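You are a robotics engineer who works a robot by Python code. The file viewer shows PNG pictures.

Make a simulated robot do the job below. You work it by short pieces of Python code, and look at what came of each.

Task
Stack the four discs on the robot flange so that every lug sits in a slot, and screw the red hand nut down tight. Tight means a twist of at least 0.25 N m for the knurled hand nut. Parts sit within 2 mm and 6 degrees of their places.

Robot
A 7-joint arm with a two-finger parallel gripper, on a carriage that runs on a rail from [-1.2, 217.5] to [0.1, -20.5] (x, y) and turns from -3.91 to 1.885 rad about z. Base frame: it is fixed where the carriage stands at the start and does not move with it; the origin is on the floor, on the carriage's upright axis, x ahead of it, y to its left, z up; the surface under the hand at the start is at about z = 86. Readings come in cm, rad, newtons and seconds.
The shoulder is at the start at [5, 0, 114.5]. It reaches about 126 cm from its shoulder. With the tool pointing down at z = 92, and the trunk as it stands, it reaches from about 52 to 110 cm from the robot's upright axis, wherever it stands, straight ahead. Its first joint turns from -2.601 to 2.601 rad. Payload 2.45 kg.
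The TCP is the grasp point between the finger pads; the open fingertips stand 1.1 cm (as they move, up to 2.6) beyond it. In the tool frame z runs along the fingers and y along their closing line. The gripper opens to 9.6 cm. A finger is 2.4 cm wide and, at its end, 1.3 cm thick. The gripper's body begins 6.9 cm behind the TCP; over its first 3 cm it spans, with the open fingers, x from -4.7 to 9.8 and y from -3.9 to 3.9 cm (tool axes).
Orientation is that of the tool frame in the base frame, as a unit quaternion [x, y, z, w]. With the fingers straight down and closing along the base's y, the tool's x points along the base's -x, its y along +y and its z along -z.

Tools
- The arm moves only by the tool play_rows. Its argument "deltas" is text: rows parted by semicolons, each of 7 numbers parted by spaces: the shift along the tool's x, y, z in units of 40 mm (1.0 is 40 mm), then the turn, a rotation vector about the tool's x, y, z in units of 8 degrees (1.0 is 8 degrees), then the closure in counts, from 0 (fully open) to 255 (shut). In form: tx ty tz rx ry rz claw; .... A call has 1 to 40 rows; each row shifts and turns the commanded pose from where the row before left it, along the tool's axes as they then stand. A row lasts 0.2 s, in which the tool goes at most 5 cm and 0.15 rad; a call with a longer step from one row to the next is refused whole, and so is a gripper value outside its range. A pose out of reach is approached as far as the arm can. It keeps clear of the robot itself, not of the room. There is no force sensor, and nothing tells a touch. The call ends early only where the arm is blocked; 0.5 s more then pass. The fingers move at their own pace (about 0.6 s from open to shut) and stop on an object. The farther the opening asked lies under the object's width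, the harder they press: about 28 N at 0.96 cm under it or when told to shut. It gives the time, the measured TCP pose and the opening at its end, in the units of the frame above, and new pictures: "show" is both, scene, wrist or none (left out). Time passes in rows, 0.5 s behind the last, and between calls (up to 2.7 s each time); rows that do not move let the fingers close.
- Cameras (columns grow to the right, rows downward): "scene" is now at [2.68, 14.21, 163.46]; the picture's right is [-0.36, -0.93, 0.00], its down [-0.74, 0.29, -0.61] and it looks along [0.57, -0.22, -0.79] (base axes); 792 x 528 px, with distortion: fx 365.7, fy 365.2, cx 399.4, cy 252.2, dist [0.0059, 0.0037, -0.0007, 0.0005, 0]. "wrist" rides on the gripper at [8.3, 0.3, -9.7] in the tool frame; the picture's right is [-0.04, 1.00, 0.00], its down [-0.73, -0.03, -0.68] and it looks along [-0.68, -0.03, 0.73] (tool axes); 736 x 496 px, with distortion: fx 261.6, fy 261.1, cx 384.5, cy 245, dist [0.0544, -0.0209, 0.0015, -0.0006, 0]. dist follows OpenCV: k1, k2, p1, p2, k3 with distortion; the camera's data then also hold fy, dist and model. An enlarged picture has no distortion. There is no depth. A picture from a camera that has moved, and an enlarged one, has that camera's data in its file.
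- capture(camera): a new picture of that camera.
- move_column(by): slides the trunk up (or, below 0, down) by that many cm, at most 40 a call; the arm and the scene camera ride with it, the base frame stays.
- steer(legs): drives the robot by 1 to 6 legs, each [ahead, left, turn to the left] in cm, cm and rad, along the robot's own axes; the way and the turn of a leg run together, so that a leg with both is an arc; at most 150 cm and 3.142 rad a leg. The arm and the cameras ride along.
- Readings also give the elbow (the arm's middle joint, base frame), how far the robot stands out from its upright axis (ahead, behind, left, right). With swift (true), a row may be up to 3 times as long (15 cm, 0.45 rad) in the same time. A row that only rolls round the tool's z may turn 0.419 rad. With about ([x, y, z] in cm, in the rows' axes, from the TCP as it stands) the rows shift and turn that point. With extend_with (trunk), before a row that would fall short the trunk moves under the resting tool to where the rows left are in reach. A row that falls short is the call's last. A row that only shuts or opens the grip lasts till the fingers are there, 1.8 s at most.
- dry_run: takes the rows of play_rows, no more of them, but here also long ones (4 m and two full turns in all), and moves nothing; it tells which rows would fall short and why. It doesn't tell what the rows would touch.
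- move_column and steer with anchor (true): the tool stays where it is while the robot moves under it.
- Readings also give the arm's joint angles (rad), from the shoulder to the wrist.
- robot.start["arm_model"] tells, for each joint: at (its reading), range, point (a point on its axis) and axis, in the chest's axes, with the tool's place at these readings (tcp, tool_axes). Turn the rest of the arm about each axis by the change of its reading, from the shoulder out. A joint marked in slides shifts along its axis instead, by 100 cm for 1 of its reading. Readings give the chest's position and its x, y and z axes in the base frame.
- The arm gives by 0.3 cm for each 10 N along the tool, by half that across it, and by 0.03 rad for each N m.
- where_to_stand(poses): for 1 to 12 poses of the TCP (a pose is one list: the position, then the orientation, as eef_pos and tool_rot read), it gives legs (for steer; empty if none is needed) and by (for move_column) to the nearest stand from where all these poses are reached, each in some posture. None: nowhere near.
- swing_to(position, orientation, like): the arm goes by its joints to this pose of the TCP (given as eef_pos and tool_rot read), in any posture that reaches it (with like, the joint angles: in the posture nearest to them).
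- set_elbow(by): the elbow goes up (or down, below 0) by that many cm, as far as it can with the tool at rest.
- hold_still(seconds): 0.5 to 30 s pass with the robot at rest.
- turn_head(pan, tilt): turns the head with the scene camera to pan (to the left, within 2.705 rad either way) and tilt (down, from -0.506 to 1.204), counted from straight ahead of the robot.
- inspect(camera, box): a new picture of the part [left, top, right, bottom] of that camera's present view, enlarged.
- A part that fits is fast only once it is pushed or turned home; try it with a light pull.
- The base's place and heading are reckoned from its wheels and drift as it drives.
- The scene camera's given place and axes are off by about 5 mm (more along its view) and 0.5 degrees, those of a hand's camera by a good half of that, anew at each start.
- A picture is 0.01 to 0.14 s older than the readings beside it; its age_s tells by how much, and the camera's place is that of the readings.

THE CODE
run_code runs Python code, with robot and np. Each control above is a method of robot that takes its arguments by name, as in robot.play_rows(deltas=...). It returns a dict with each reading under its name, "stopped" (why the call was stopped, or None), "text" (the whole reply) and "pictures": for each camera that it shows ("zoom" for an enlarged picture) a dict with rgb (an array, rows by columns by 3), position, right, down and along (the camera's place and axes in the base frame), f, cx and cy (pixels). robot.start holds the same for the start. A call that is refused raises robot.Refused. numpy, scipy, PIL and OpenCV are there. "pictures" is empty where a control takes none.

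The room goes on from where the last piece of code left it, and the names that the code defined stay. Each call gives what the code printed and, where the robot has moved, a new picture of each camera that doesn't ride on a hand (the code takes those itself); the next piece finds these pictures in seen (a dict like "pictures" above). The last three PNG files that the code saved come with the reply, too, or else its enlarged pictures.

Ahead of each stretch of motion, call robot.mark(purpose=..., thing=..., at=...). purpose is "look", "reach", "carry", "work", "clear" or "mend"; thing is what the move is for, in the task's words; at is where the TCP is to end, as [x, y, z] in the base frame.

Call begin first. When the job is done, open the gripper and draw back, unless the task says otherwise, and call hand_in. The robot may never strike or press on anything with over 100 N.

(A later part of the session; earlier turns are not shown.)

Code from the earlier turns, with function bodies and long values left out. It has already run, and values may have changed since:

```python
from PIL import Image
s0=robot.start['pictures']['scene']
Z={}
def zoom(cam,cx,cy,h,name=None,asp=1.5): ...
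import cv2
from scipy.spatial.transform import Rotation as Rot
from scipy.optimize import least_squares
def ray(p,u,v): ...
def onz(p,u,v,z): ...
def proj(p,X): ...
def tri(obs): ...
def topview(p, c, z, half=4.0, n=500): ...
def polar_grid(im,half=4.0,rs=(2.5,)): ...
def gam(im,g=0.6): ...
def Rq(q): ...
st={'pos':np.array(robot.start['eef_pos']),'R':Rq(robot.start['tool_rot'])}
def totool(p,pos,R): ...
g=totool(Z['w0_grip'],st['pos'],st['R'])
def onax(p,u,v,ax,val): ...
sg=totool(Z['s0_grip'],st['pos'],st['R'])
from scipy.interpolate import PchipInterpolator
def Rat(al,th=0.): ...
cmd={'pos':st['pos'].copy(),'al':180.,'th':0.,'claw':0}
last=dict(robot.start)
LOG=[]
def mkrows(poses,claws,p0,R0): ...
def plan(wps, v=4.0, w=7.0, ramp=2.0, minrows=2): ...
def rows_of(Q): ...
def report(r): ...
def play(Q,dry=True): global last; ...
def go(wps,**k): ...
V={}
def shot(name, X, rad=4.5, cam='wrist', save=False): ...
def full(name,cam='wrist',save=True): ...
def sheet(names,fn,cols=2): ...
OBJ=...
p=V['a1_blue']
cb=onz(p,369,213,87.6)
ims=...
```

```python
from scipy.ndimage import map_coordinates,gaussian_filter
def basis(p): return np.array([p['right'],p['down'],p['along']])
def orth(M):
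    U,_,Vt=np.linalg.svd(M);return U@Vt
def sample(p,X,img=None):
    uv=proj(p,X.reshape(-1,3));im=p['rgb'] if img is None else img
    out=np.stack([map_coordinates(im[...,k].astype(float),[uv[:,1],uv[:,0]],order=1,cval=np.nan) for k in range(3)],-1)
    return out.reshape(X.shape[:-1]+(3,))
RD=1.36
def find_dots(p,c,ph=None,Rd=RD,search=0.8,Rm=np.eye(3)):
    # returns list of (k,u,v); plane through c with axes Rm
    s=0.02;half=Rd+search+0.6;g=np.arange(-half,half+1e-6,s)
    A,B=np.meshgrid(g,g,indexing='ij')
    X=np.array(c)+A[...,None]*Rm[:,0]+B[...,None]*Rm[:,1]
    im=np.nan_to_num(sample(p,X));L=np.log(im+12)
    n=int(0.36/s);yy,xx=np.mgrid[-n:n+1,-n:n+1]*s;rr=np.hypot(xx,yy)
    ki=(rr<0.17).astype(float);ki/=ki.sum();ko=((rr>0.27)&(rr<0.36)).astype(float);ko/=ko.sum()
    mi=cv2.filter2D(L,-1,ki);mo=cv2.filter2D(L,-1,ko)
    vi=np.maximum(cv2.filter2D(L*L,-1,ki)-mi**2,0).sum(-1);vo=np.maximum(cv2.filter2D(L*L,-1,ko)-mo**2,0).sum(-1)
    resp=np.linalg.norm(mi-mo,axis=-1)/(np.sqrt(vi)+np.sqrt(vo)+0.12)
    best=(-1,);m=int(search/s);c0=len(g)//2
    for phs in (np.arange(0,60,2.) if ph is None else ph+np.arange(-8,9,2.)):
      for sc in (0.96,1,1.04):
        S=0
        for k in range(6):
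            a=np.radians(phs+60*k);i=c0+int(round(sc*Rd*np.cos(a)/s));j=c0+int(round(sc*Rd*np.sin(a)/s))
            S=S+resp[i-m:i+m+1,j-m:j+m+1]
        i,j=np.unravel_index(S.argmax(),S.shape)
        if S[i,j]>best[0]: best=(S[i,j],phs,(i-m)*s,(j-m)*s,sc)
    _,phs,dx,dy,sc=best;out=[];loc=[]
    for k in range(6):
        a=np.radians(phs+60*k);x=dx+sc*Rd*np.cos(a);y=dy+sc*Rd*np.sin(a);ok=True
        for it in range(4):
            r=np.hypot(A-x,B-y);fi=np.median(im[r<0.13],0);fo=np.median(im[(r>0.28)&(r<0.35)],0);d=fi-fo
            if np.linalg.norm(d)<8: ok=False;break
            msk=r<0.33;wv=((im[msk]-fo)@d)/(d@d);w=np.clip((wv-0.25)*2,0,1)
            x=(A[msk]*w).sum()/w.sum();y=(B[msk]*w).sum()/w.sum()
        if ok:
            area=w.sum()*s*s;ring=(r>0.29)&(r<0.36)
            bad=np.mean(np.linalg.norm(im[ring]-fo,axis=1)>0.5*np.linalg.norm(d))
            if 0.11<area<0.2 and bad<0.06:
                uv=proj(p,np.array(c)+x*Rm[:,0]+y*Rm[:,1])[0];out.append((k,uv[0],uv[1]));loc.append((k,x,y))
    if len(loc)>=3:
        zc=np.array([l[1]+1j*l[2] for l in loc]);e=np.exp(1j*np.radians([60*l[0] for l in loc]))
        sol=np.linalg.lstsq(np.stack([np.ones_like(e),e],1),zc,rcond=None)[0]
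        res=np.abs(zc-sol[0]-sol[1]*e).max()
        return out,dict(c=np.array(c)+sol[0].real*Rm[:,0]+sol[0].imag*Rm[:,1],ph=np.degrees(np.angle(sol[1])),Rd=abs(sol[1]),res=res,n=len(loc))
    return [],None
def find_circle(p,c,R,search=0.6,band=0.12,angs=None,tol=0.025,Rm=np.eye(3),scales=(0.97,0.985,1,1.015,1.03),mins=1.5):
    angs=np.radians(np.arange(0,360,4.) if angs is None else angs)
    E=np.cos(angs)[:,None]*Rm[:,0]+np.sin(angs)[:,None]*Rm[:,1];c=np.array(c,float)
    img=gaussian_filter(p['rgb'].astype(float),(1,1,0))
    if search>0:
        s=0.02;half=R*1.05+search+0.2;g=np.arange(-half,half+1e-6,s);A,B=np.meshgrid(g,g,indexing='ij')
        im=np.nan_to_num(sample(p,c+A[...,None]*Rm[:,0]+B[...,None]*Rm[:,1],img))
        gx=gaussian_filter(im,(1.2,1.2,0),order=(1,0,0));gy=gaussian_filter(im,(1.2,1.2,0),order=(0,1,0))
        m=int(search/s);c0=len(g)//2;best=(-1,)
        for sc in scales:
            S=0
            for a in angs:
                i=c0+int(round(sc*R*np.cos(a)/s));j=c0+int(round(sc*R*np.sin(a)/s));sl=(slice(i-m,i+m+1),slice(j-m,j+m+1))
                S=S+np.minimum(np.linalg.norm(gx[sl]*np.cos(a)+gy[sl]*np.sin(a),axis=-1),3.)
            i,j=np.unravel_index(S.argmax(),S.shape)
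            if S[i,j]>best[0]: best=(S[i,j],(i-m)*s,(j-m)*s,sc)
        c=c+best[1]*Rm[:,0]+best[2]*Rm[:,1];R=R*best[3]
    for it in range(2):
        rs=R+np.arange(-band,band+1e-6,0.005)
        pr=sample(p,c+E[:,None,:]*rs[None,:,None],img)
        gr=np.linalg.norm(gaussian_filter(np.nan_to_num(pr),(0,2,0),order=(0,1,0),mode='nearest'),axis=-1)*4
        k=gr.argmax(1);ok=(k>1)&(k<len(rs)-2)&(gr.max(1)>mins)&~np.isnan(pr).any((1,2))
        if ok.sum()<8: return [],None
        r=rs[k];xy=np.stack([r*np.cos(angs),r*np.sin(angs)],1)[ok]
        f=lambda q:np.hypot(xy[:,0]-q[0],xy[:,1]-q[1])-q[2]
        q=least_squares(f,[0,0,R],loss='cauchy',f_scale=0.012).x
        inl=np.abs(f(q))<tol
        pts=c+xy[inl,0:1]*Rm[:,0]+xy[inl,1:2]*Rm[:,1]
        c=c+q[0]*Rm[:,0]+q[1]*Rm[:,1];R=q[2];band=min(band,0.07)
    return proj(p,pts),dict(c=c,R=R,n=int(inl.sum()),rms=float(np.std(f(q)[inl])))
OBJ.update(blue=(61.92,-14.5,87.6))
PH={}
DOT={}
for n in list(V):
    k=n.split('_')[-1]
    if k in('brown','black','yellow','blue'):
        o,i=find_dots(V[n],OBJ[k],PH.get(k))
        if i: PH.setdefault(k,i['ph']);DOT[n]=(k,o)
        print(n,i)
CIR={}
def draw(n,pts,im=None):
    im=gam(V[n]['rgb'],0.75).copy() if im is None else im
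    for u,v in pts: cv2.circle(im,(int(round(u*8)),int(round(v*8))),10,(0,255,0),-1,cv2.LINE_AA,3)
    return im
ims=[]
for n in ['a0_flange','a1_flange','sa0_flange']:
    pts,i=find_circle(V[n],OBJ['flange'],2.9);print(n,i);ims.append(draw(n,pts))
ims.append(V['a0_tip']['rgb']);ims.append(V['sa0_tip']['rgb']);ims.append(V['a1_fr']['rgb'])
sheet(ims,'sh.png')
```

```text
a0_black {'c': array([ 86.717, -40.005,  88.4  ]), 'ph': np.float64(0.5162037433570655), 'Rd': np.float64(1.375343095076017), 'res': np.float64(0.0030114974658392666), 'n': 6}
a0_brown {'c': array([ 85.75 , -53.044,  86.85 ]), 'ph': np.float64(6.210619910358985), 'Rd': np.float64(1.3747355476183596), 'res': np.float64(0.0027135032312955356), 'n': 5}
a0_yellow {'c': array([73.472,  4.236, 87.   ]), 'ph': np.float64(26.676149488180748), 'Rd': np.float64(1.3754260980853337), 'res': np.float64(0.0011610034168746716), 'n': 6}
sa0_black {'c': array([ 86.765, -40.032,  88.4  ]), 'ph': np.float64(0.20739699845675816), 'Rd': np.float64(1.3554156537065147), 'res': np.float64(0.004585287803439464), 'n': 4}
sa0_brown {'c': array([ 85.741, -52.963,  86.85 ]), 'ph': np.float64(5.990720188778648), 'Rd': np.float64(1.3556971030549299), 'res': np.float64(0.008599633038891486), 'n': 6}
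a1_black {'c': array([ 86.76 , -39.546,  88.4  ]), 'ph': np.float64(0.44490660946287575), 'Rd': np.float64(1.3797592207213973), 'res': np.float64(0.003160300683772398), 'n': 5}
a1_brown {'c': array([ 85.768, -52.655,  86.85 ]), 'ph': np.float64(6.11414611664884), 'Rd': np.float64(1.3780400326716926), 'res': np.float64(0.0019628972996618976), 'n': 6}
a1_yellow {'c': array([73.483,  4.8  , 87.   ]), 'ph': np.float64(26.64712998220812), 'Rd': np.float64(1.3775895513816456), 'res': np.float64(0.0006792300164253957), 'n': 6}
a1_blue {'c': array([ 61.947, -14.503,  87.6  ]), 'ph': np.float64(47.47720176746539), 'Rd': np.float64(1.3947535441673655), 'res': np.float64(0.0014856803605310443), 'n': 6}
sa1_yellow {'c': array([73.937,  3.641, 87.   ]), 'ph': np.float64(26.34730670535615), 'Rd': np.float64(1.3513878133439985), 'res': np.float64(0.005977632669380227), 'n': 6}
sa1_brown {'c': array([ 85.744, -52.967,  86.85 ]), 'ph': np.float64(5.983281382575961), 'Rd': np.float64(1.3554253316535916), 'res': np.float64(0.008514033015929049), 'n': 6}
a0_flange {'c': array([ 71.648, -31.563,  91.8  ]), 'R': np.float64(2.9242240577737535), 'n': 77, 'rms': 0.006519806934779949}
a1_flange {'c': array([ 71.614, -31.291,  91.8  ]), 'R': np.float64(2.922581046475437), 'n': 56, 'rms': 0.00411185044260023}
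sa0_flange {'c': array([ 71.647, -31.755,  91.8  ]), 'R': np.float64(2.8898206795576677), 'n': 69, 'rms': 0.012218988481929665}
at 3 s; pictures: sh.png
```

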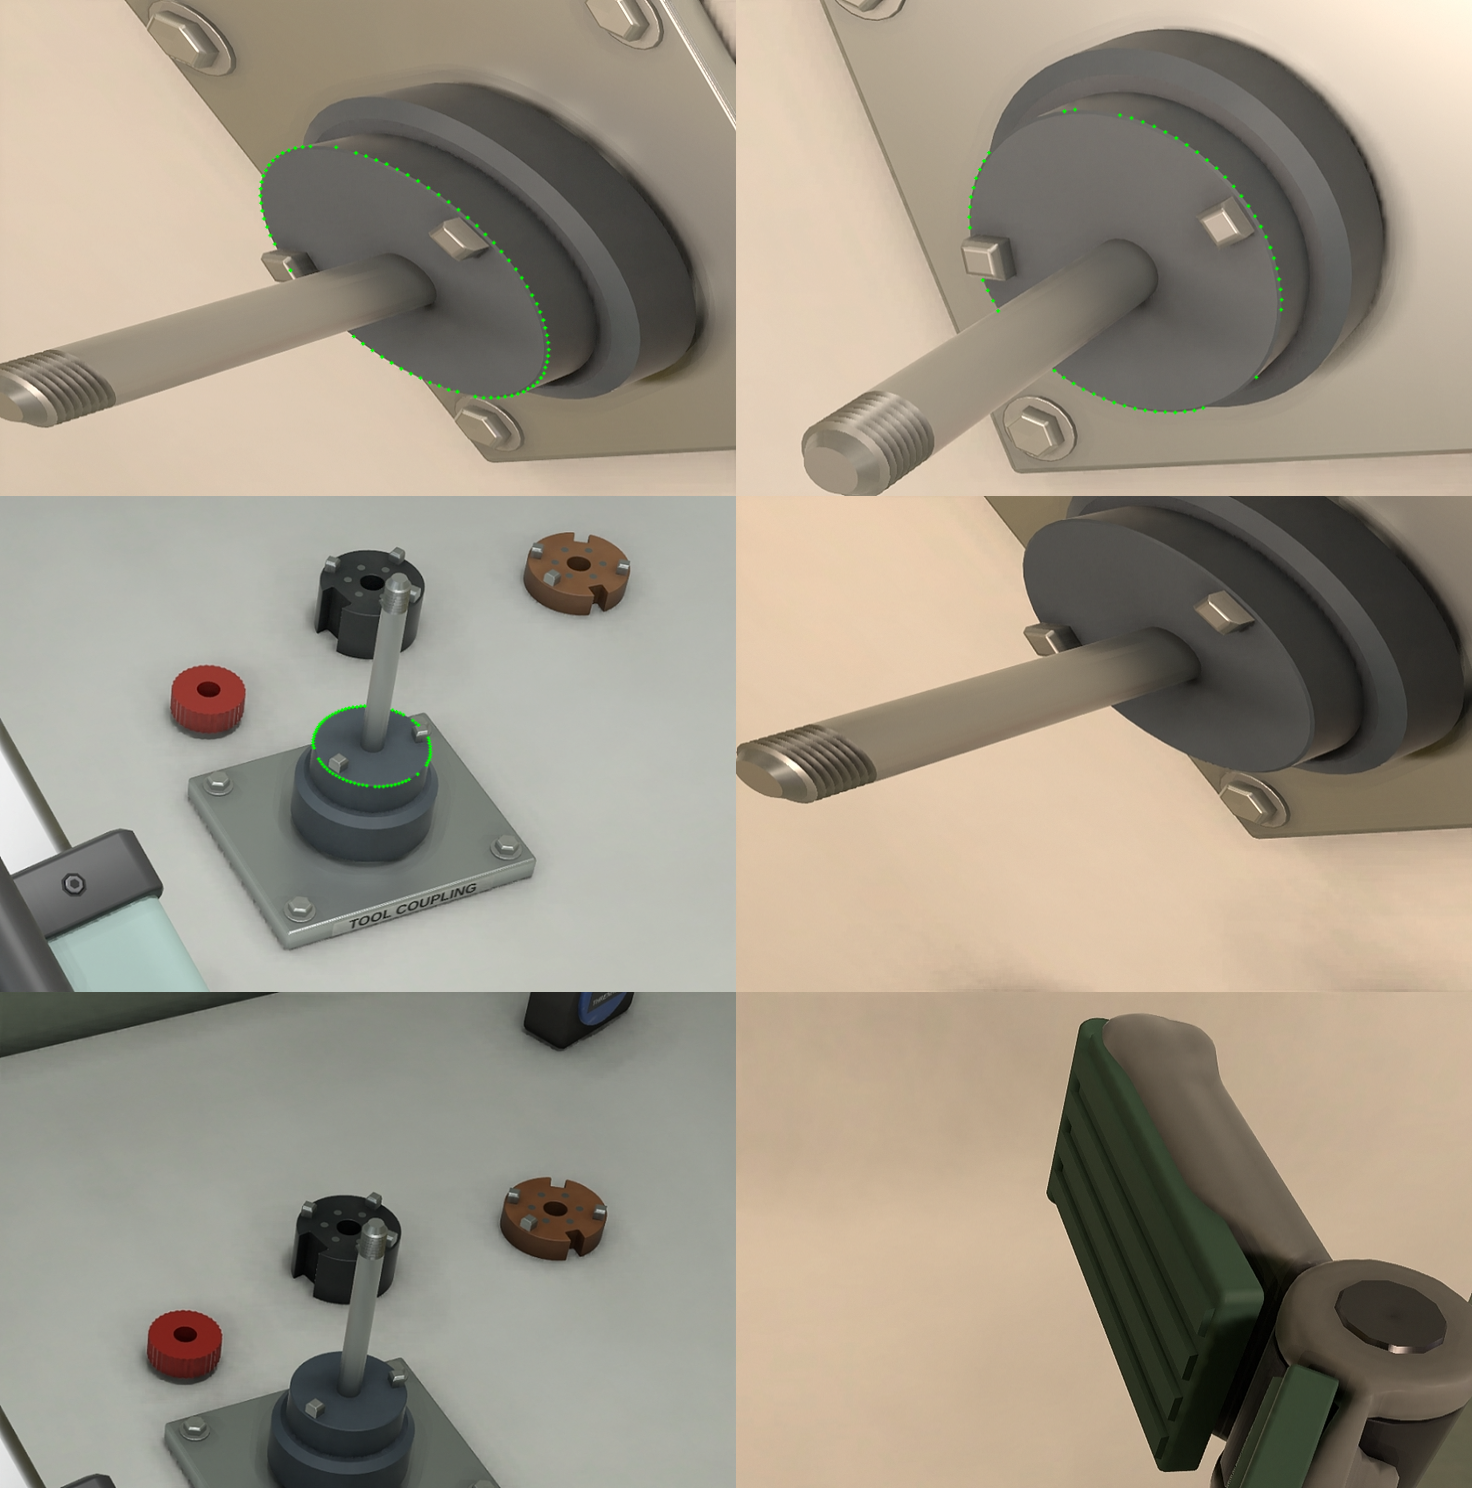

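```python
def zfit(p,u,v,xy):
    o,d=ray(p,u,v);t=((np.array(xy[:2])-o[:2])@d[:2])/(d[:2]@d[:2]);X=o+t*d
    return X[2],np.linalg.norm(X[:2]-np.array(xy[:2]))
print(zfit(V['a1_flange'],95,469,(71.614,-31.291)),zfit(V['a0_tip'],22,1279-496-496+ -4,(71.648,-31.563)))
for n in ['a0_flange','a1_flange','sa0_flange']:
    pts,i=find_circle(V[n],OBJ['flange'],2.9);CIR[(n,'flange')]=pts
ims=[]
for n,uv in [('a1_tip',(360,797-496)),('a0_tip',(24,779-496))]:
    z,_=zfit(V[n],*uv,(71.63,-31.4));c=onz(V[n],*uv,z);print(n,c)
    pts,i=find_circle(V[n],c,0.35,search=0.1,band=0.06,scales=(0.9,0.95,1,1.05,1.1),mins=0.8,tol=0.015);print(i);CIR[(n,'tip')]=pts;ims.append(draw(n,pts))
for n in ['a0_nut','sa0_nut']:
    pts,i=find_circle(V[n],OBJ['nut'],0.6,search=0.4,band=0.08,scales=(0.9,0.95,1,1.05,1.1));print(n,i);CIR[(n,'nut')]=pts;ims.append(draw(n,pts))
sheet(ims,'sh.png')
XN=(np.array([8.3,0.3,-9.7]),orth(np.mean([basis(totool(V[n],V[n]['cmdpos'],V[n]['cmdR'])) for n in('a0_flange','a1_flange')],0)).T) # columns: right, down, along in tool axes
ex=lambda r:Rot.from_rotvec(r).as_matrix()
lg=lambda M:Rot.from_matrix(M).as_rotvec()
def stn(n): 
    s=n.split('_')[0]
    return 'scene' if V[n]['cam']=='scene' else s
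PAR={'X':np.zeros(6),'scene':np.zeros(6),'Rd':np.array([1.37])}
for k in PH: PAR[k]=np.array([*OBJ[k],PH[k]])
PAR['flange']=np.array([*OBJ['flange'],2.92]);PAR['tip']=np.array([101.7,0.35]);PAR['nut']=np.array([*OBJ['nut'],0.6])
STN={}
def toolpose(s,P):
    p=STN[s];d=P[s];return p['cmdpos']+d[:3],ex(d[3:])@p['cmdR']
def camX(P): return XN[0]+P['X'][:3],ex(P['X'][3:])@XN[1]
def cam(n,P=None):
    P=PAR if P is None else P
    p=dict(V[n]);s=stn(n)
    if s=='scene':
        pos=np.array(s0['position'])+P['scene'][:3];R=ex(P['scene'][3:])@orth(basis(s0)).T
    else:
        if s in P: t,Rt=toolpose(s,P)
        else: t,Rt=p['cmdpos'],p['cmdR']
        x,Rx=camX(P);pos=t+Rt@x;R=Rt@Rx
    p['position']=pos;p['right'],p['down'],p['along']=R.T
    return p
def rays(p,uv):
    uv=np.atleast_2d(uv);x=(uv[:,0]-p['cx'])/p['f'];y=(uv[:,1]-p['cy'])/p['f']
    return x[:,None]*p['right']+y[:,None]*p['down']+p['along']
def circ_of(k,P):
    if k=='tip': return np.array([*P['flange'][:2],P['tip'][0]]),P['tip'][1]
    return P[k][:3],P[k][3]
EXTRA=[]
def BA(verbose=True):
    for n in list(DOT)+[a for a,b in CIR]:
        s=stn(n)
        if s!='scene' and s not in STN: STN[s]=V[n];PAR[s]=np.zeros(6)
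    keys=list(PAR);sz=[len(PAR[k]) for k in keys];off=np.r_[0,np.cumsum(sz)]
    un=lambda x:{k:x[off[i]:off[i+1]] for i,k in enumerate(keys)}
    def res(x,split=False):
        P=un(x);r={}
        r['X']=np.r_[P['X'][:3]/0.25,P['X'][3:]/np.radians(0.35)]
        r['scene']=np.r_[P['scene'][:3]/0.6,P['scene'][3:]/np.radians(0.5)]
        for s,p in STN.items():
            t,R=toolpose(s,P)
            r['p'+s]=np.r_[P[s][:3]/0.08,P[s][3:]/np.radians(0.25),(t-p['tcp'])/0.08,lg(R@p['R'].T)/np.radians(0.2),
                (t+R@XN[0]-p['position'])/0.1,lg(R@XN[1]@orth(basis(p)))/np.radians(0.2)]
        for n,(k,o) in DOT.items():
            o=np.array(o);a=np.radians(P[k][3]+60*o[:,0])
            X=P[k][:3]+P['Rd'][0]*np.stack([np.cos(a),np.sin(a),0*a],1)
            r[n]=((proj(cam(n,P),X)-o[:,1:])/0.6).ravel()
        for (n,k),pts in CIR.items():
            p=cam(n,P);c,R=circ_of(k,P);d=rays(p,pts);t=(c[2]-p['position'][2])/d[:,2]
            X=p['position']+d*t[:,None]
            r[n+':'+k]=(np.linalg.norm(X[:,:2]-c[:2],axis=1)-R)*p['f']/t/(1.0*np.sqrt(max(len(pts)/10,1)))
        for i,f in enumerate(EXTRA): r['e%d'%i]=np.atleast_1d(f(P))
        return r if split else np.concatenate(list(r.values()))
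    sol=least_squares(res,np.concatenate([PAR[k] for k in keys]),x_scale='jac',loss='soft_l1',f_scale=2.5)
    PAR.update({k:v.copy() for k,v in un(sol.x).items()})
    sd=un(np.sqrt(np.diag(np.linalg.pinv(sol.jac.T@sol.jac))))
    if verbose:
        for k in keys:
            v=PAR[k].copy();e=sd[k].copy()
            if len(v)==6: v[3:]=np.degrees(v[3:]);e[3:]=np.degrees(e[3:])
            print(k,v,'+-',e)
        print({k:round(float(np.sqrt(np.mean(v**2))),2) for k,v in res(sol.x,True).items()})
BA()
```

```text
(np.float64(101.71815549469113), np.float64(0.03411038364443255)) (np.float64(101.76851355343754), np.float64(0.01524940682488091))
a1_tip [ 71.63  -31.4   101.611]
{'c': array([ 71.687, -31.428, 101.611]), 'R': np.float64(0.36521729637022254), 'n': 75, 'rms': 0.00351649897366832}
a0_tip [ 71.612 -31.403 101.857]
{'c': array([ 71.637, -31.483, 101.857]), 'R': np.float64(0.36182168469055176), 'n': 57, 'rms': 0.0052742354485169705}
a0_nut {'c': array([ 83.06, -28.34,  87.2 ]), 'R': np.float64(0.6439339459516396), 'n': 90, 'rms': 0.004751635064673404}
sa0_nut {'c': array([ 83.216, -28.524,  87.2  ]), 'R': np.float64(0.6257650908063582), 'n': 89, 'rms': 0.0075400423681996065}
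X [-0.109 -0.037  0.031 -0.009  0.005  0.15 ] +- [0.234 0.235 0.228 0.119 0.099 0.163]
scene [-0.631  0.214  0.337  0.154 -0.178  0.271] +- [0.302 0.314 0.274 0.117 0.12  0.162]
Rd [1.35] +- [0.004]
black [ 86.303 -39.011  89.143   0.33 ] +- [0.271 0.286 0.277 0.26 ]
brown [ 85.36  -51.91   87.546   6.037] +- [0.283 0.314 0.291 0.252]
yellow [73.405  4.425 87.728 26.554] +- [0.244 0.25  0.26  0.215]
blue [ 62.084 -14.479  88.725  47.392] +- [0.237 0.249 0.296 0.257]
flange [ 71.611 -31.126  92.068   2.897] +- [0.249 0.262 0.265 0.009]
tip [101.978   0.358] +- [0.25  0.004]
nut [ 82.75  -27.584  87.932   0.63 ] +- [0.26  0.273 0.275 0.008]
a0 [-0.008 -0.048  0.022 -0.052 -0.016  0.019] +- [0.047 0.051 0.046 0.087 0.086 0.086]
a1 [ 0.063 -0.018  0.042  0.095 -0.007  0.065] +- [0.048 0.049 0.048 0.086 0.086 0.087]
{'X': 0.26, 'scene': 0.59, 'pa0': 0.37, 'pa1': 0.47, 'a0_black': 0.08, 'a0_brown': 0.07, 'a0_yellow': 0.05, 'sa0_black': 0.08, 'sa0_brown': 0.07, 'a1_black': 0.11, 'a1_brown': 0.06, 'a1_yellow': 0.02, 'a1_blue': 0.05, 'sa1_yellow': 0.05, 'sa1_brown': 0.07, 'a0_flange:flange': 0.09, 'a1_flange:flange': 0.09, 'sa0_flange:flange': 0.09, 'a1_tip:tip': 0.07, 'a0_tip:tip': 0.11, 'a0_nut:nut': 0.06, 'sa0_nut:nut': 0.06}
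at 3 s; pictures: sh.png
```

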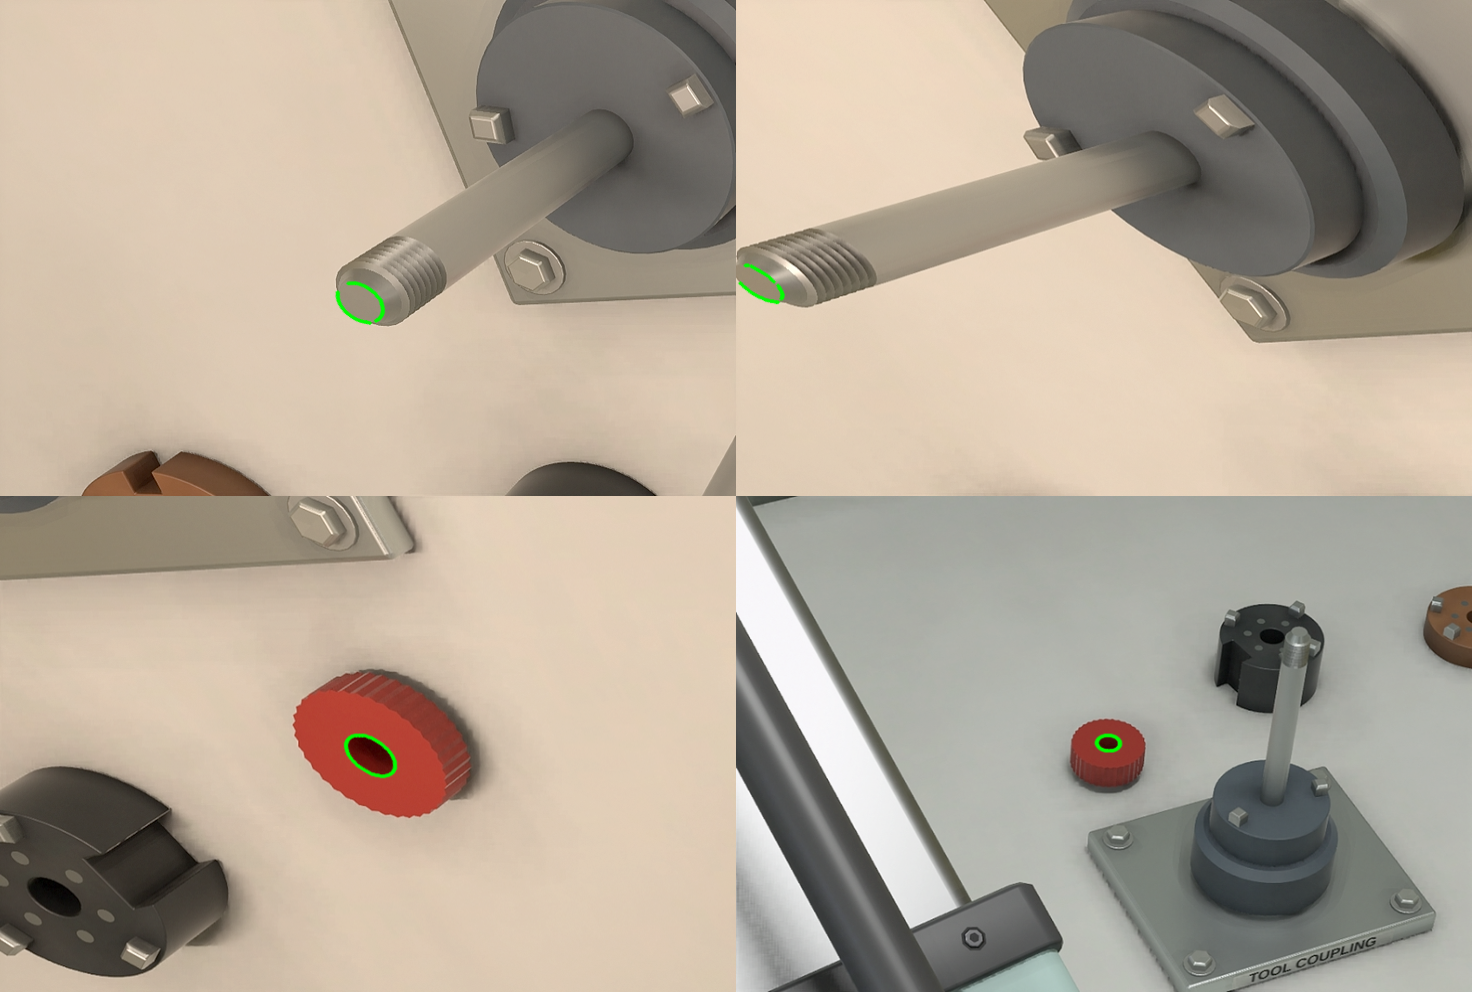

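```python
def tcp_for(c,al,th,ztip,tipz=2.24):
    return np.array([c[0],c[1],ztip])-tipz*Rat(al,th)[:,2]
for n in ['a0_brown','a1_brown','a0_black','a0_yellow']:
    k=n[3:];p=cam(n);c=PAR[k][:3];az=np.degrees(np.arctan2(*(p['position']-c)[1::-1]))
    zs=np.arange(85.4,87.0,0.01);a=np.radians(az+np.arange(-60,61,3.))
    X=np.stack([c[0]+2.9*np.cos(a)[:,None]+0*zs,c[1]+2.9*np.sin(a)[:,None]+0*zs,0*a[:,None]+zs],-1)
    pr=np.nanmedian(sample(p,X),0);gr=np.linalg.norm(np.gradient(gaussian_filter(pr,(2,0)),axis=0),axis=1)
    print(n,'bottom z',zs[gr.argmax()])
G=tcp_for(PAR['brown'],176,15,86.8)
print(G)
robot.mark(purpose='reach',thing='brown disc',at=G.tolist())
go([(78.5,-33,107.5,178,11,45),(G[0]-0.6,G[1]+1.5,G[2]+10,176,15,45),(G[0],G[1],G[2]+5,176,15,45)])
full('a2')
for k in ['brown','black','nut']: shot('a2_'+k,PAR[k][:3],3.6)
for k in ['blue','flange']: shot('sa2_'+k,PAR[k][:3],cam='scene')
shot('sa2_grip',cmd['pos']+[0,0,5],10,cam='scene')
sheet(['a2_brown','a2_black','sa2_blue','sa2_grip'],'sh.png')
```

```text
a0_brown bottom z 86.15000000000039
a1_brown bottom z 86.14000000000038
a0_black bottom z 86.1800000000004
a0_yellow bottom z 86.1600000000004
[ 85.939 -51.95   88.964]
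14 rows t 6.1 pos [86.12, -52.2, 94.05] err [ 0.181 -0.25   0.086] rot err deg [ 0.043 -0.055 -0.052] grip 7.89 stopped None
  joints [0.546, 1.576, 0.278, 0.278, -0.122, -1.806, -0.49] chest [0.04, -0.07, 114.51]
at 6 s; pictures: scene, a2.png, sh.png
```

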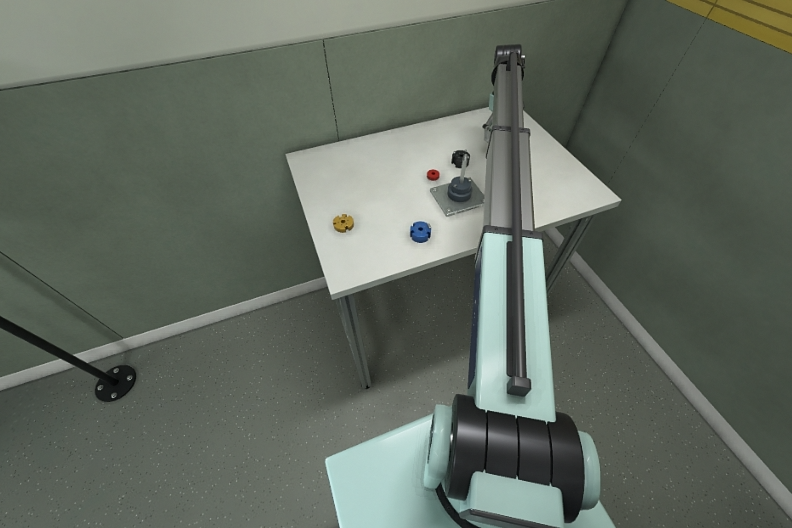

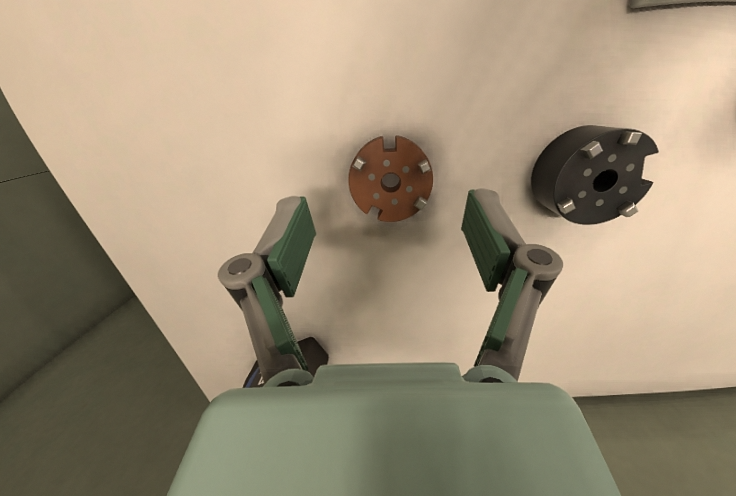

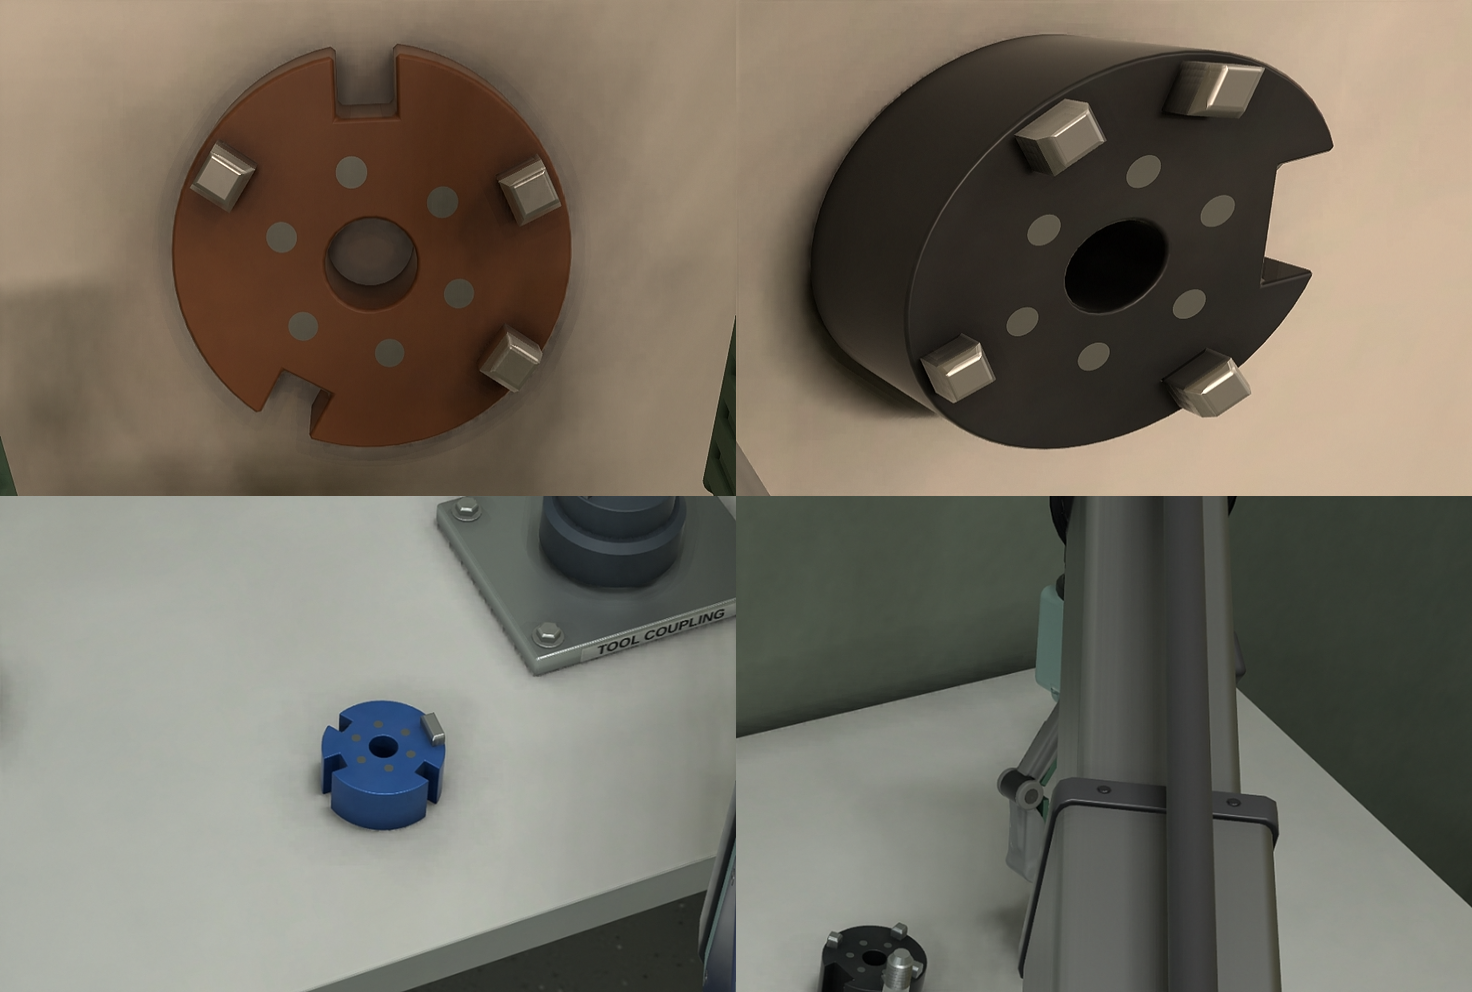

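```python
def adddots(n,k=None,search=0.5):
    k=k or n.split('_')[1]
    o,i=find_dots(cam(n),PAR[k][:3],PAR[k][3],Rd=1.35,search=search)
    if i: DOT[n]=(k,o)
    print(n,i)
for n in ['a2_brown','a2_black','sa2_blue']: adddots(n)
p=V['a2_brown'];print('given cam -> tcp',p['position']-p['cmdR']@XN[0]-p['cmdpos'],p['position']-p['R']@XN[0]-p['cmdpos'],p['tcp']-p['cmdpos'])
BA()
def camtool(n):
    p=dict(V[n]);x,Rx=camX(PAR);p['position']=x;p['right'],p['down'],p['along']=Rx.T;return p
shot('a2_fl',last['eef_pos']+Rq(last['tool_rot'])@np.array([0,-4,-0.8]),3.2);shot('a2_fr',last['eef_pos']+Rq(last['tool_rot'])@np.array([0,4,-0.8]),3.2)
ims=[]
for n,sg_ in (('a2_fl',-1),('a2_fr',1)):
    p=camtool(n);g_=np.arange(-3.5,3.5,0.01);A,B=np.meshgrid(g_,g_)
    im=gam(np.nan_to_num(sample(p,np.stack([A,0*A+sg_*7.89/2,B],-1))).astype(np.uint8),0.6).copy()
    for t in np.arange(-3,3.1,0.5):
        i=int(round((t+3.5)*100));col=(255,0,0) if t%1==0 else (255,200,0)
        cv2.line(im,(i,0),(i,699),col,1);cv2.line(im,(0,i),(699,i),col,1);cv2.putText(im,'%g'%t,(i+2,12),0,0.45,(255,255,255));cv2.putText(im,'%g'%t,(2,i-2),0,0.45,(255,255,255))
    ims.append(im)
Image.fromarray(np.hstack(ims)).save('tv.png')
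```

```text
a2_brown {'c': array([ 85.165, -51.567,  87.546]), 'ph': np.float64(6.026756577816067), 'Rd': np.float64(1.352254940275032), 'res': np.float64(0.0017950804305111158), 'n': 6}
a2_black {'c': array([ 86.125, -38.643,  89.143]), 'ph': np.float64(0.2507539388096046), 'Rd': np.float64(1.3539159622908545), 'res': np.float64(0.002236354830040259), 'n': 6}
sa2_blue {'c': array([ 62.092, -14.472,  88.725]), 'ph': np.float64(47.40046786195428), 'Rd': np.float64(1.3522130391982718), 'res': np.float64(0.005029678745057629), 'n': 6}
given cam -> tcp [ 0.113 -0.323  0.079] [ 0.124 -0.32   0.083] [ 0.181 -0.25   0.086]
X [-0.106 -0.014  0.013  0.015 -0.008  0.173] +- [0.231 0.232 0.225 0.091 0.093 0.109]
scene [-0.542  0.174  0.289  0.172 -0.195  0.271] +- [0.263 0.25  0.264 0.075 0.111 0.092]
Rd [1.347] +- [0.003]
black [ 86.216 -38.903  89.278   0.297] +- [0.24  0.243 0.232 0.155]
brown [ 85.266 -51.762  87.689   6.025] +- [0.241 0.245 0.237 0.151]
yellow [73.383  4.429 87.841 26.524] +- [0.238 0.24  0.23  0.178]
blue [ 62.077 -14.429  88.842  47.369] +- [0.226 0.235 0.23  0.212]
flange [ 71.57  -31.04   92.182   2.89 ] +- [0.23  0.237 0.231 0.006]
tip [102.067   0.358] +- [0.228 0.004]
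nut [ 82.682 -27.507  88.063   0.629] +- [0.238 0.243 0.234 0.008]
a0 [-0.003 -0.07   0.014 -0.039 -0.003  0.006] +- [0.044 0.047 0.045 0.08  0.083 0.074]
a1 [0.049 0.013 0.057 0.12  0.001 0.055] +- [0.033 0.037 0.035 0.079 0.082 0.074]
a2 [ 0.11  -0.204  0.046 -0.035 -0.045  0.017] +- [0.051 0.057 0.046 0.102 0.112 0.08 ]
{'X': 0.27, 'scene': 0.53, 'pa0': 0.4, 'pa1': 0.53, 'pa2': 0.83, 'a0_black': 0.09, 'a0_brown': 0.09, 'a0_yellow': 0.07, 'sa0_black': 0.07, 'sa0_brown': 0.07, 'a1_black': 0.11, 'a1_brown': 0.08, 'a1_yellow': 0.03, 'a1_blue': 0.06, 'sa1_yellow': 0.06, 'sa1_brown': 0.07, 'a2_brown': 0.1, 'a2_black': 0.08, 'sa2_blue': 0.11, 'a0_flange:flange': 0.1, 'a1_flange:flange': 0.09, 'sa0_flange:flange': 0.09, 'a1_tip:tip': 0.07, 'a0_tip:tip': 0.11, 'a0_nut:nut': 0.06, 'sa0_nut:nut': 0.06}
at 6 s; pictures: tv.png
```

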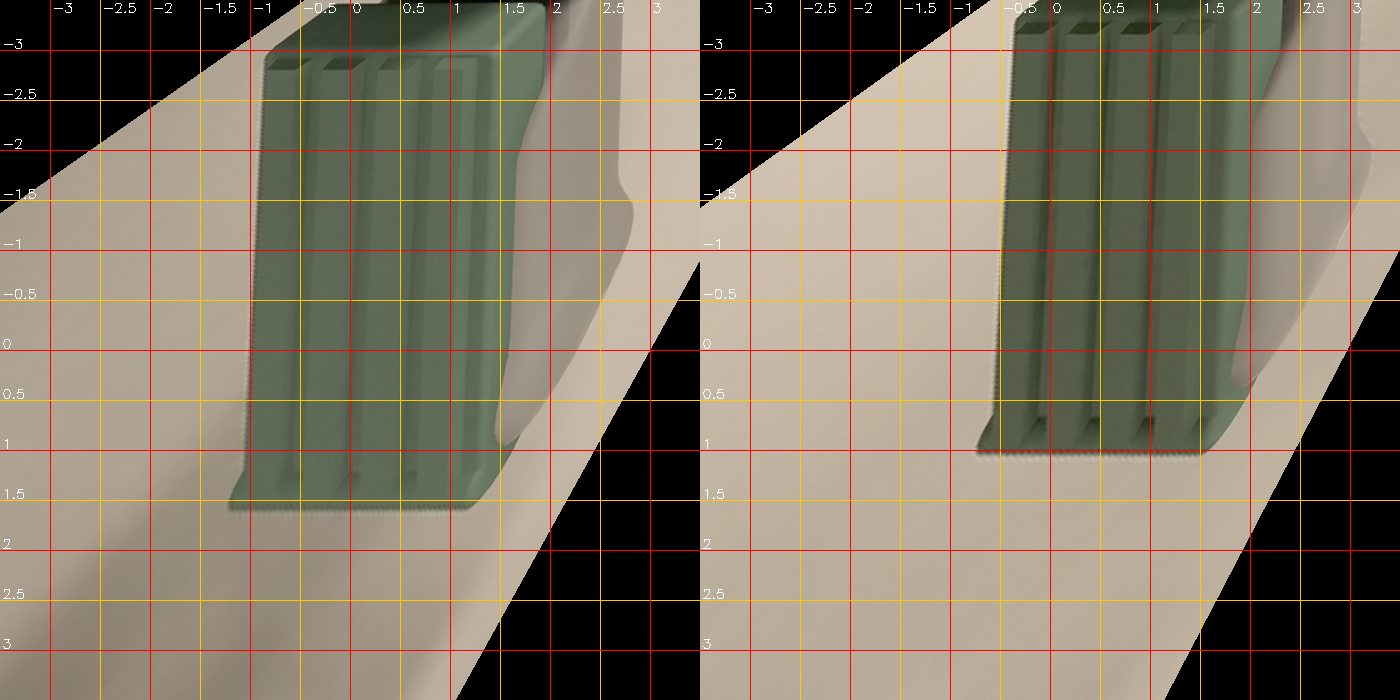

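```python
EXTRA.clear()
EXTRA.append(lambda P:[(P['X'][1]+0.11)/0.04,(P['X'][2]-0.24)/0.12])
SC={'cmd':0.16}
def BA(verbose=True,show=None):
    for n in list(DOT)+[a for a,b in CIR]:
        s=stn(n)
        if s!='scene' and s not in STN: STN[s]=V[n];PAR[s]=np.zeros(6)
    keys=list(PAR);sz=[len(PAR[k]) for k in keys];off=np.r_[0,np.cumsum(sz)]
    un=lambda x:{k:x[off[i]:off[i+1]] for i,k in enumerate(keys)}
    OB={s:orth(basis(p)) for s,p in STN.items()}
    def blocks():
        B={}
        B['X']=(['X'],lambda P:np.r_[P['X'][:3]/0.25,P['X'][3:]/np.radians(0.35)])
        B['scene']=(['scene'],lambda P:np.r_[P['scene'][:3]/0.6,P['scene'][3:]/np.radians(0.5)])
        for s,p in STN.items():
            def f(P,s=s,p=p):
                t,R=toolpose(s,P)
                return np.r_[P[s][:3]/SC['cmd'],P[s][3:]/np.radians(0.3),(t-p['tcp'])/0.07,lg(R@p['R'].T)/np.radians(0.2),(t+R@XN[0]-p['position'])/0.09,lg(R@XN[1]@OB[s])/np.radians(0.2)]
            B['p'+s]=([s],f)
        for n,(k,o) in DOT.items():
            def f(P,n=n,k=k,o=np.array(o)):
                a=np.radians(P[k][3]+60*o[:,0])
                X=P[k][:3]+P['Rd'][0]*np.stack([np.cos(a),np.sin(a),0*a],1)
                return ((proj(cam(n,P),X)-o[:,1:])/0.4).ravel()
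            B[n]=([k,'Rd','X',stn(n)],f)
        for (n,k),pts in CIR.items():
            def f(P,n=n,k=k,pts=pts):
                p=cam(n,P);c,R=circ_of(k,P);d=rays(p,pts);t=(c[2]-p['position'][2])/d[:,2]
                X=p['position']+d*t[:,None]
                return (np.linalg.norm(X[:,:2]-c[:2],axis=1)-R)*p['f']/t/(0.8*np.sqrt(max(len(pts)/10,1)))
            B[n+':'+k]=([k,'flange','X',stn(n)],f)
        for i,f in enumerate(EXTRA): B['e%d'%i]=(keys,lambda P,f=f:np.atleast_1d(f(P)))
        return B
    B=blocks()
    res=lambda x:np.concatenate([f(un(x)) for d,f in B.values()])
    def jac(x):
        J=[]
        for d,f in B.values():
            r0=f(un(x));Jb=np.zeros((len(r0),len(x)))
            for k in set(d):
                i=keys.index(k)
                for j in range(off[i],off[i+1]):
                    y=x.copy();y[j]+=1e-6;Jb[:,j]=(f(un(y))-r0)/1e-6
            J.append(Jb)
        return np.vstack(J)
    sol=least_squares(res,np.concatenate([PAR[k] for k in keys]),jac,x_scale='jac',loss='soft_l1',f_scale=2.5,max_nfev=40)
    PAR.update({k:v.copy() for k,v in un(sol.x).items()})
    sd=un(np.sqrt(np.diag(np.linalg.pinv(sol.jac.T@sol.jac))))
    if verbose:
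        for k in keys:
            if show and k not in show: continue
            v=PAR[k].copy();e=sd[k].copy()
            if len(v)==6: v[3:]=np.degrees(v[3:]);e[3:]=np.degrees(e[3:])
            print(k,v,'+-',e)
        rr={k:round(float(np.sqrt(np.mean(f(PAR)**2))),2) for k,(d,f) in B.items()}
        print('large:',{k:v for k,v in rr.items() if v>0.7})
BA()
TABLE=PAR['brown'][2]-1.4;print('table',TABLE)
G=tcp_for(PAR['brown'],176,15,TABLE+0.62,2.27);print(G)
Gc=G-PAR['a2'][:3]*0.5
robot.mark(purpose='reach',thing='brown disc',at=G.tolist())
go([(*Gc,176,15,62)],v=2.0)
full('a3');shot('a3_brown',PAR['brown'][:3],3.8,save=True);adddots('a3_brown');BA(show=['X','a2','a3','brown'])
t,R=toolpose('a3',PAR);print('disc in tool',R.T@(PAR['brown'][:3]-t),'want',Rat(176,15).T@(PAR['brown'][:3]-G))
```

```text
X [-0.128 -0.107  0.196  0.021 -0.008  0.195] +- [0.228 0.039 0.108 0.089 0.088 0.102]
scene [-0.538  0.106  0.128  0.164 -0.201  0.242] +- [0.243 0.123 0.164 0.062 0.087 0.077]
Rd [1.348] +- [0.002]
black [ 86.237 -39.046  89.101   0.279] +- [0.233 0.068 0.132 0.117]
brown [ 85.283 -51.914  87.512   6.005] +- [0.232 0.074 0.138 0.111]
yellow [73.41   4.31  87.667 26.503] +- [0.234 0.067 0.127 0.127]
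blue [ 62.094 -14.547  88.666  47.344] +- [0.222 0.061 0.128 0.149]
flange [ 71.585 -31.17   92.008   2.892] +- [0.225 0.061 0.128 0.005]
tip [101.895   0.358] +- [0.121 0.003]
nut [ 82.704 -27.642  87.887   0.629] +- [0.233 0.067 0.132 0.006]
a0 [-0.001 -0.085  0.03  -0.042 -0.011  0.008] +- [0.046 0.05  0.046 0.079 0.083 0.075]
a1 [ 0.069 -0.007  0.08   0.118 -0.002  0.053] +- [0.033 0.036 0.035 0.078 0.082 0.075]
a2 [ 0.153 -0.259  0.065 -0.041 -0.069  0.015] +- [0.05  0.051 0.046 0.095 0.109 0.079]
large: {}
table 86.11220299248322
[ 85.869 -51.955  88.925]
5 rows t 7.5 pos [85.74, -51.88, 88.98] err [-0.052 -0.055  0.088] rot err deg [ 0.047  0.059 -0.051] grip 7.28 stopped None
  joints [0.545, 1.525, 0.276, 0.276, -0.12, -1.758, -0.482] chest [0.04, -0.07, 114.51]
a3_brown {'c': array([ 85.253, -51.923,  87.512]), 'ph': np.float64(5.991503634357933), 'Rd': np.float64(1.3404469247287611), 'res': np.float64(0.0011158201818478387), 'n': 5}
X [-0.122 -0.107  0.198  0.023 -0.009  0.219] +- [0.227 0.039 0.108 0.086 0.087 0.094]
brown [ 85.263 -51.966  87.483   5.963] +- [0.228 0.063 0.132 0.1  ]
a2 [ 0.136 -0.305  0.054 -0.058 -0.055  0.001] +- [0.038 0.038 0.038 0.093 0.106 0.074]
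a3 [-0.013 -0.036  0.046  0.013 -0.004 -0.024] +- [0.038 0.039 0.041 0.124 0.121 0.101]
large: {}
disc in tool [ 0.114 -0.141  1.538] want [ 0.21  -0.054  1.549]
at 7 s; pictures: scene, a3.png, a3_brown.png
```

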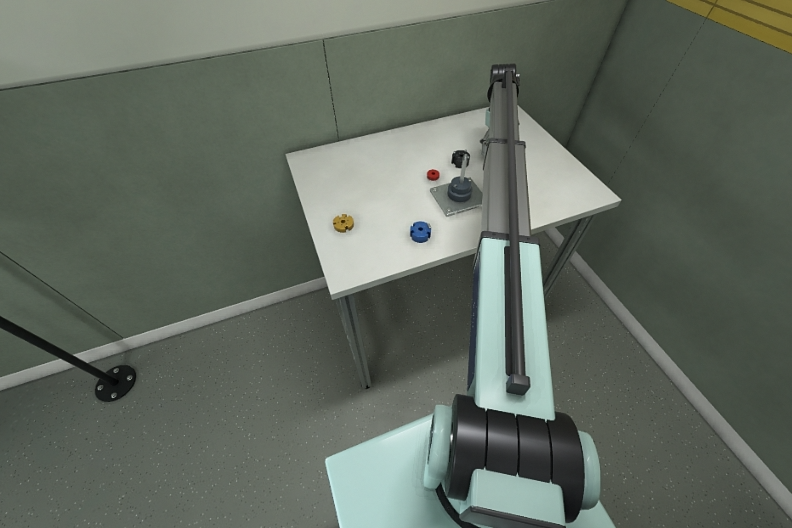

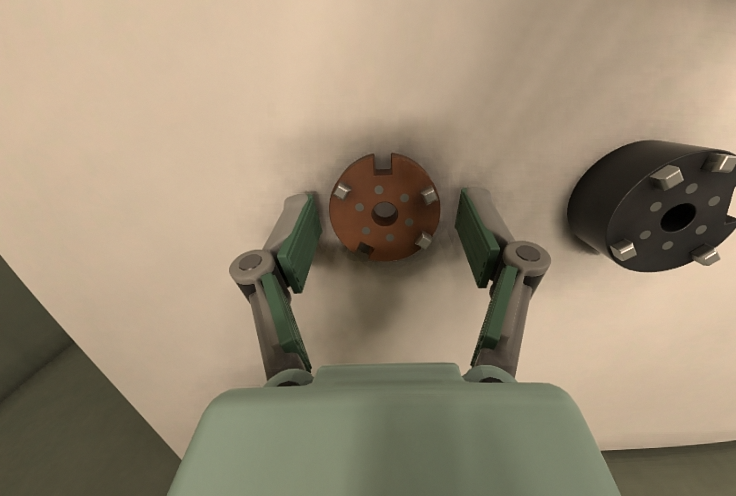

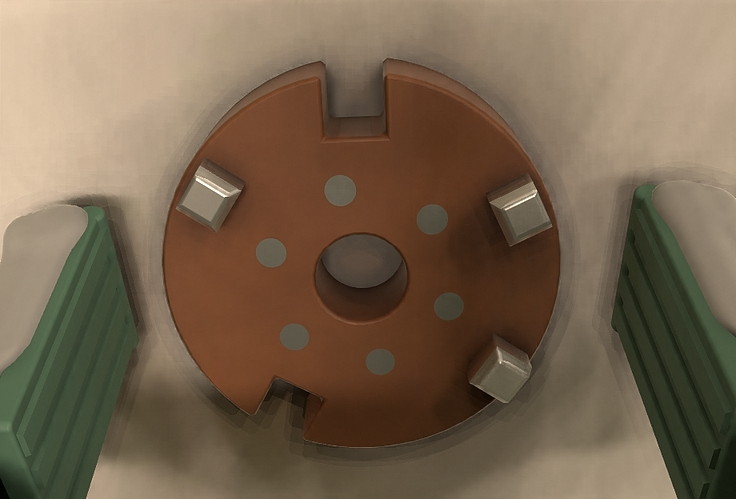

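```python
def grip(c,extra=0):
    q=np.array([[*cmd['pos'],cmd['al'],cmd['th'],c]]*(1+extra));return play(q,dry=False)
grip(140,1)
full('a4');shot('a4_brown',PAR['brown'][:3],3.8)
def held_pose(n,c0,R0,ph):
    # pose of a disc's top (dots) in tool axes
    p=camtool(n)
    o,i=find_dots(p,c0,ph,Rd=PAR['Rd'][0],search=0.5,Rm=R0);o=np.array(o)
    def f(x):
        R=ex(x[3:])@R0;a=np.radians(ph+60*o[:,0])
        return (proj(p,x[:3]+PAR['Rd'][0]*(np.cos(a)[:,None]*R[:,0]+np.sin(a)[:,None]*R[:,1]))-o[:,1:]).ravel()
    s=least_squares(f,np.r_[c0,0,0,0]);x=s.x
    print(n,'dots',len(o),'rms',np.sqrt(np.mean(s.fun**2)).round(2),'c',x[:3],'rot deg',np.degrees(x[3:]))
    return x[:3],ex(x[3:])@R0
t,R=toolpose('a3',PAR)
H=held_pose('a4_brown',R.T@(PAR['brown'][:3]-t),R.T,PAR['brown'][3])
def polar(p,c,z,r0=1.7,r1=3.1,a0=0,a1=360,s=4):
    a=np.radians(np.arange(a0,a1,1/s));r=np.arange(r1,r0,-0.01)
    X=np.stack([c[0]+r[:,None]*np.cos(a),c[1]+r[:,None]*np.sin(a),z+0*r[:,None]*a],-1)
    im=gam(np.nan_to_num(sample(p,X)).astype(np.uint8),0.6).copy()
    for t in range(a0,a1,5):
        x=int((t-a0)*s);cv2.line(im,(x,0),(x,12 if t%10==0 else 6),(255,0,0),1)
        if t%20==0: cv2.putText(im,str(t),(x-8,24),0,0.4,(255,0,0),1)
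    return im
rows=[polar(cam('a2_brown'),PAR['brown'],PAR['brown'][2]),polar(cam('a2_brown'),PAR['brown'],PAR['brown'][2]+0.6),polar(cam('a1_flange'),PAR['flange'],PAR['flange'][2]),polar(cam('a1_flange'),PAR['flange'],PAR['flange'][2]+0.6),polar(cam('a1_blue'),PAR['blue'],PAR['blue'][2]),polar(cam('a2_black'),PAR['black'],PAR['black'][2]),polar(cam('a2_black'),PAR['black'],PAR['black'][2]+0.6),polar(cam('a0_yellow'),PAR['yellow'],PAR['yellow'][2])]
Image.fromarray(np.vstack(rows)).save('tv.png')
Image.fromarray(V['a4_brown']['rgb']).save('a4b.png')
```

```text
2 rows t 8.4 pos [85.74, -51.89, 88.99] err [-0.052 -0.065  0.098] rot err deg [ 0.047  0.059 -0.051] grip 5.76 stopped None
  joints [0.545, 1.525, 0.276, 0.276, -0.12, -1.758, -0.482] chest [0.04, -0.07, 114.51]
a4_brown dots 5 rms 0.01 c [ 0.138 -0.018  1.546] rot deg [ 0.04   0.073 -0.137]
at 8 s; pictures: scene, a4.png, tv.png, a4b.png
```

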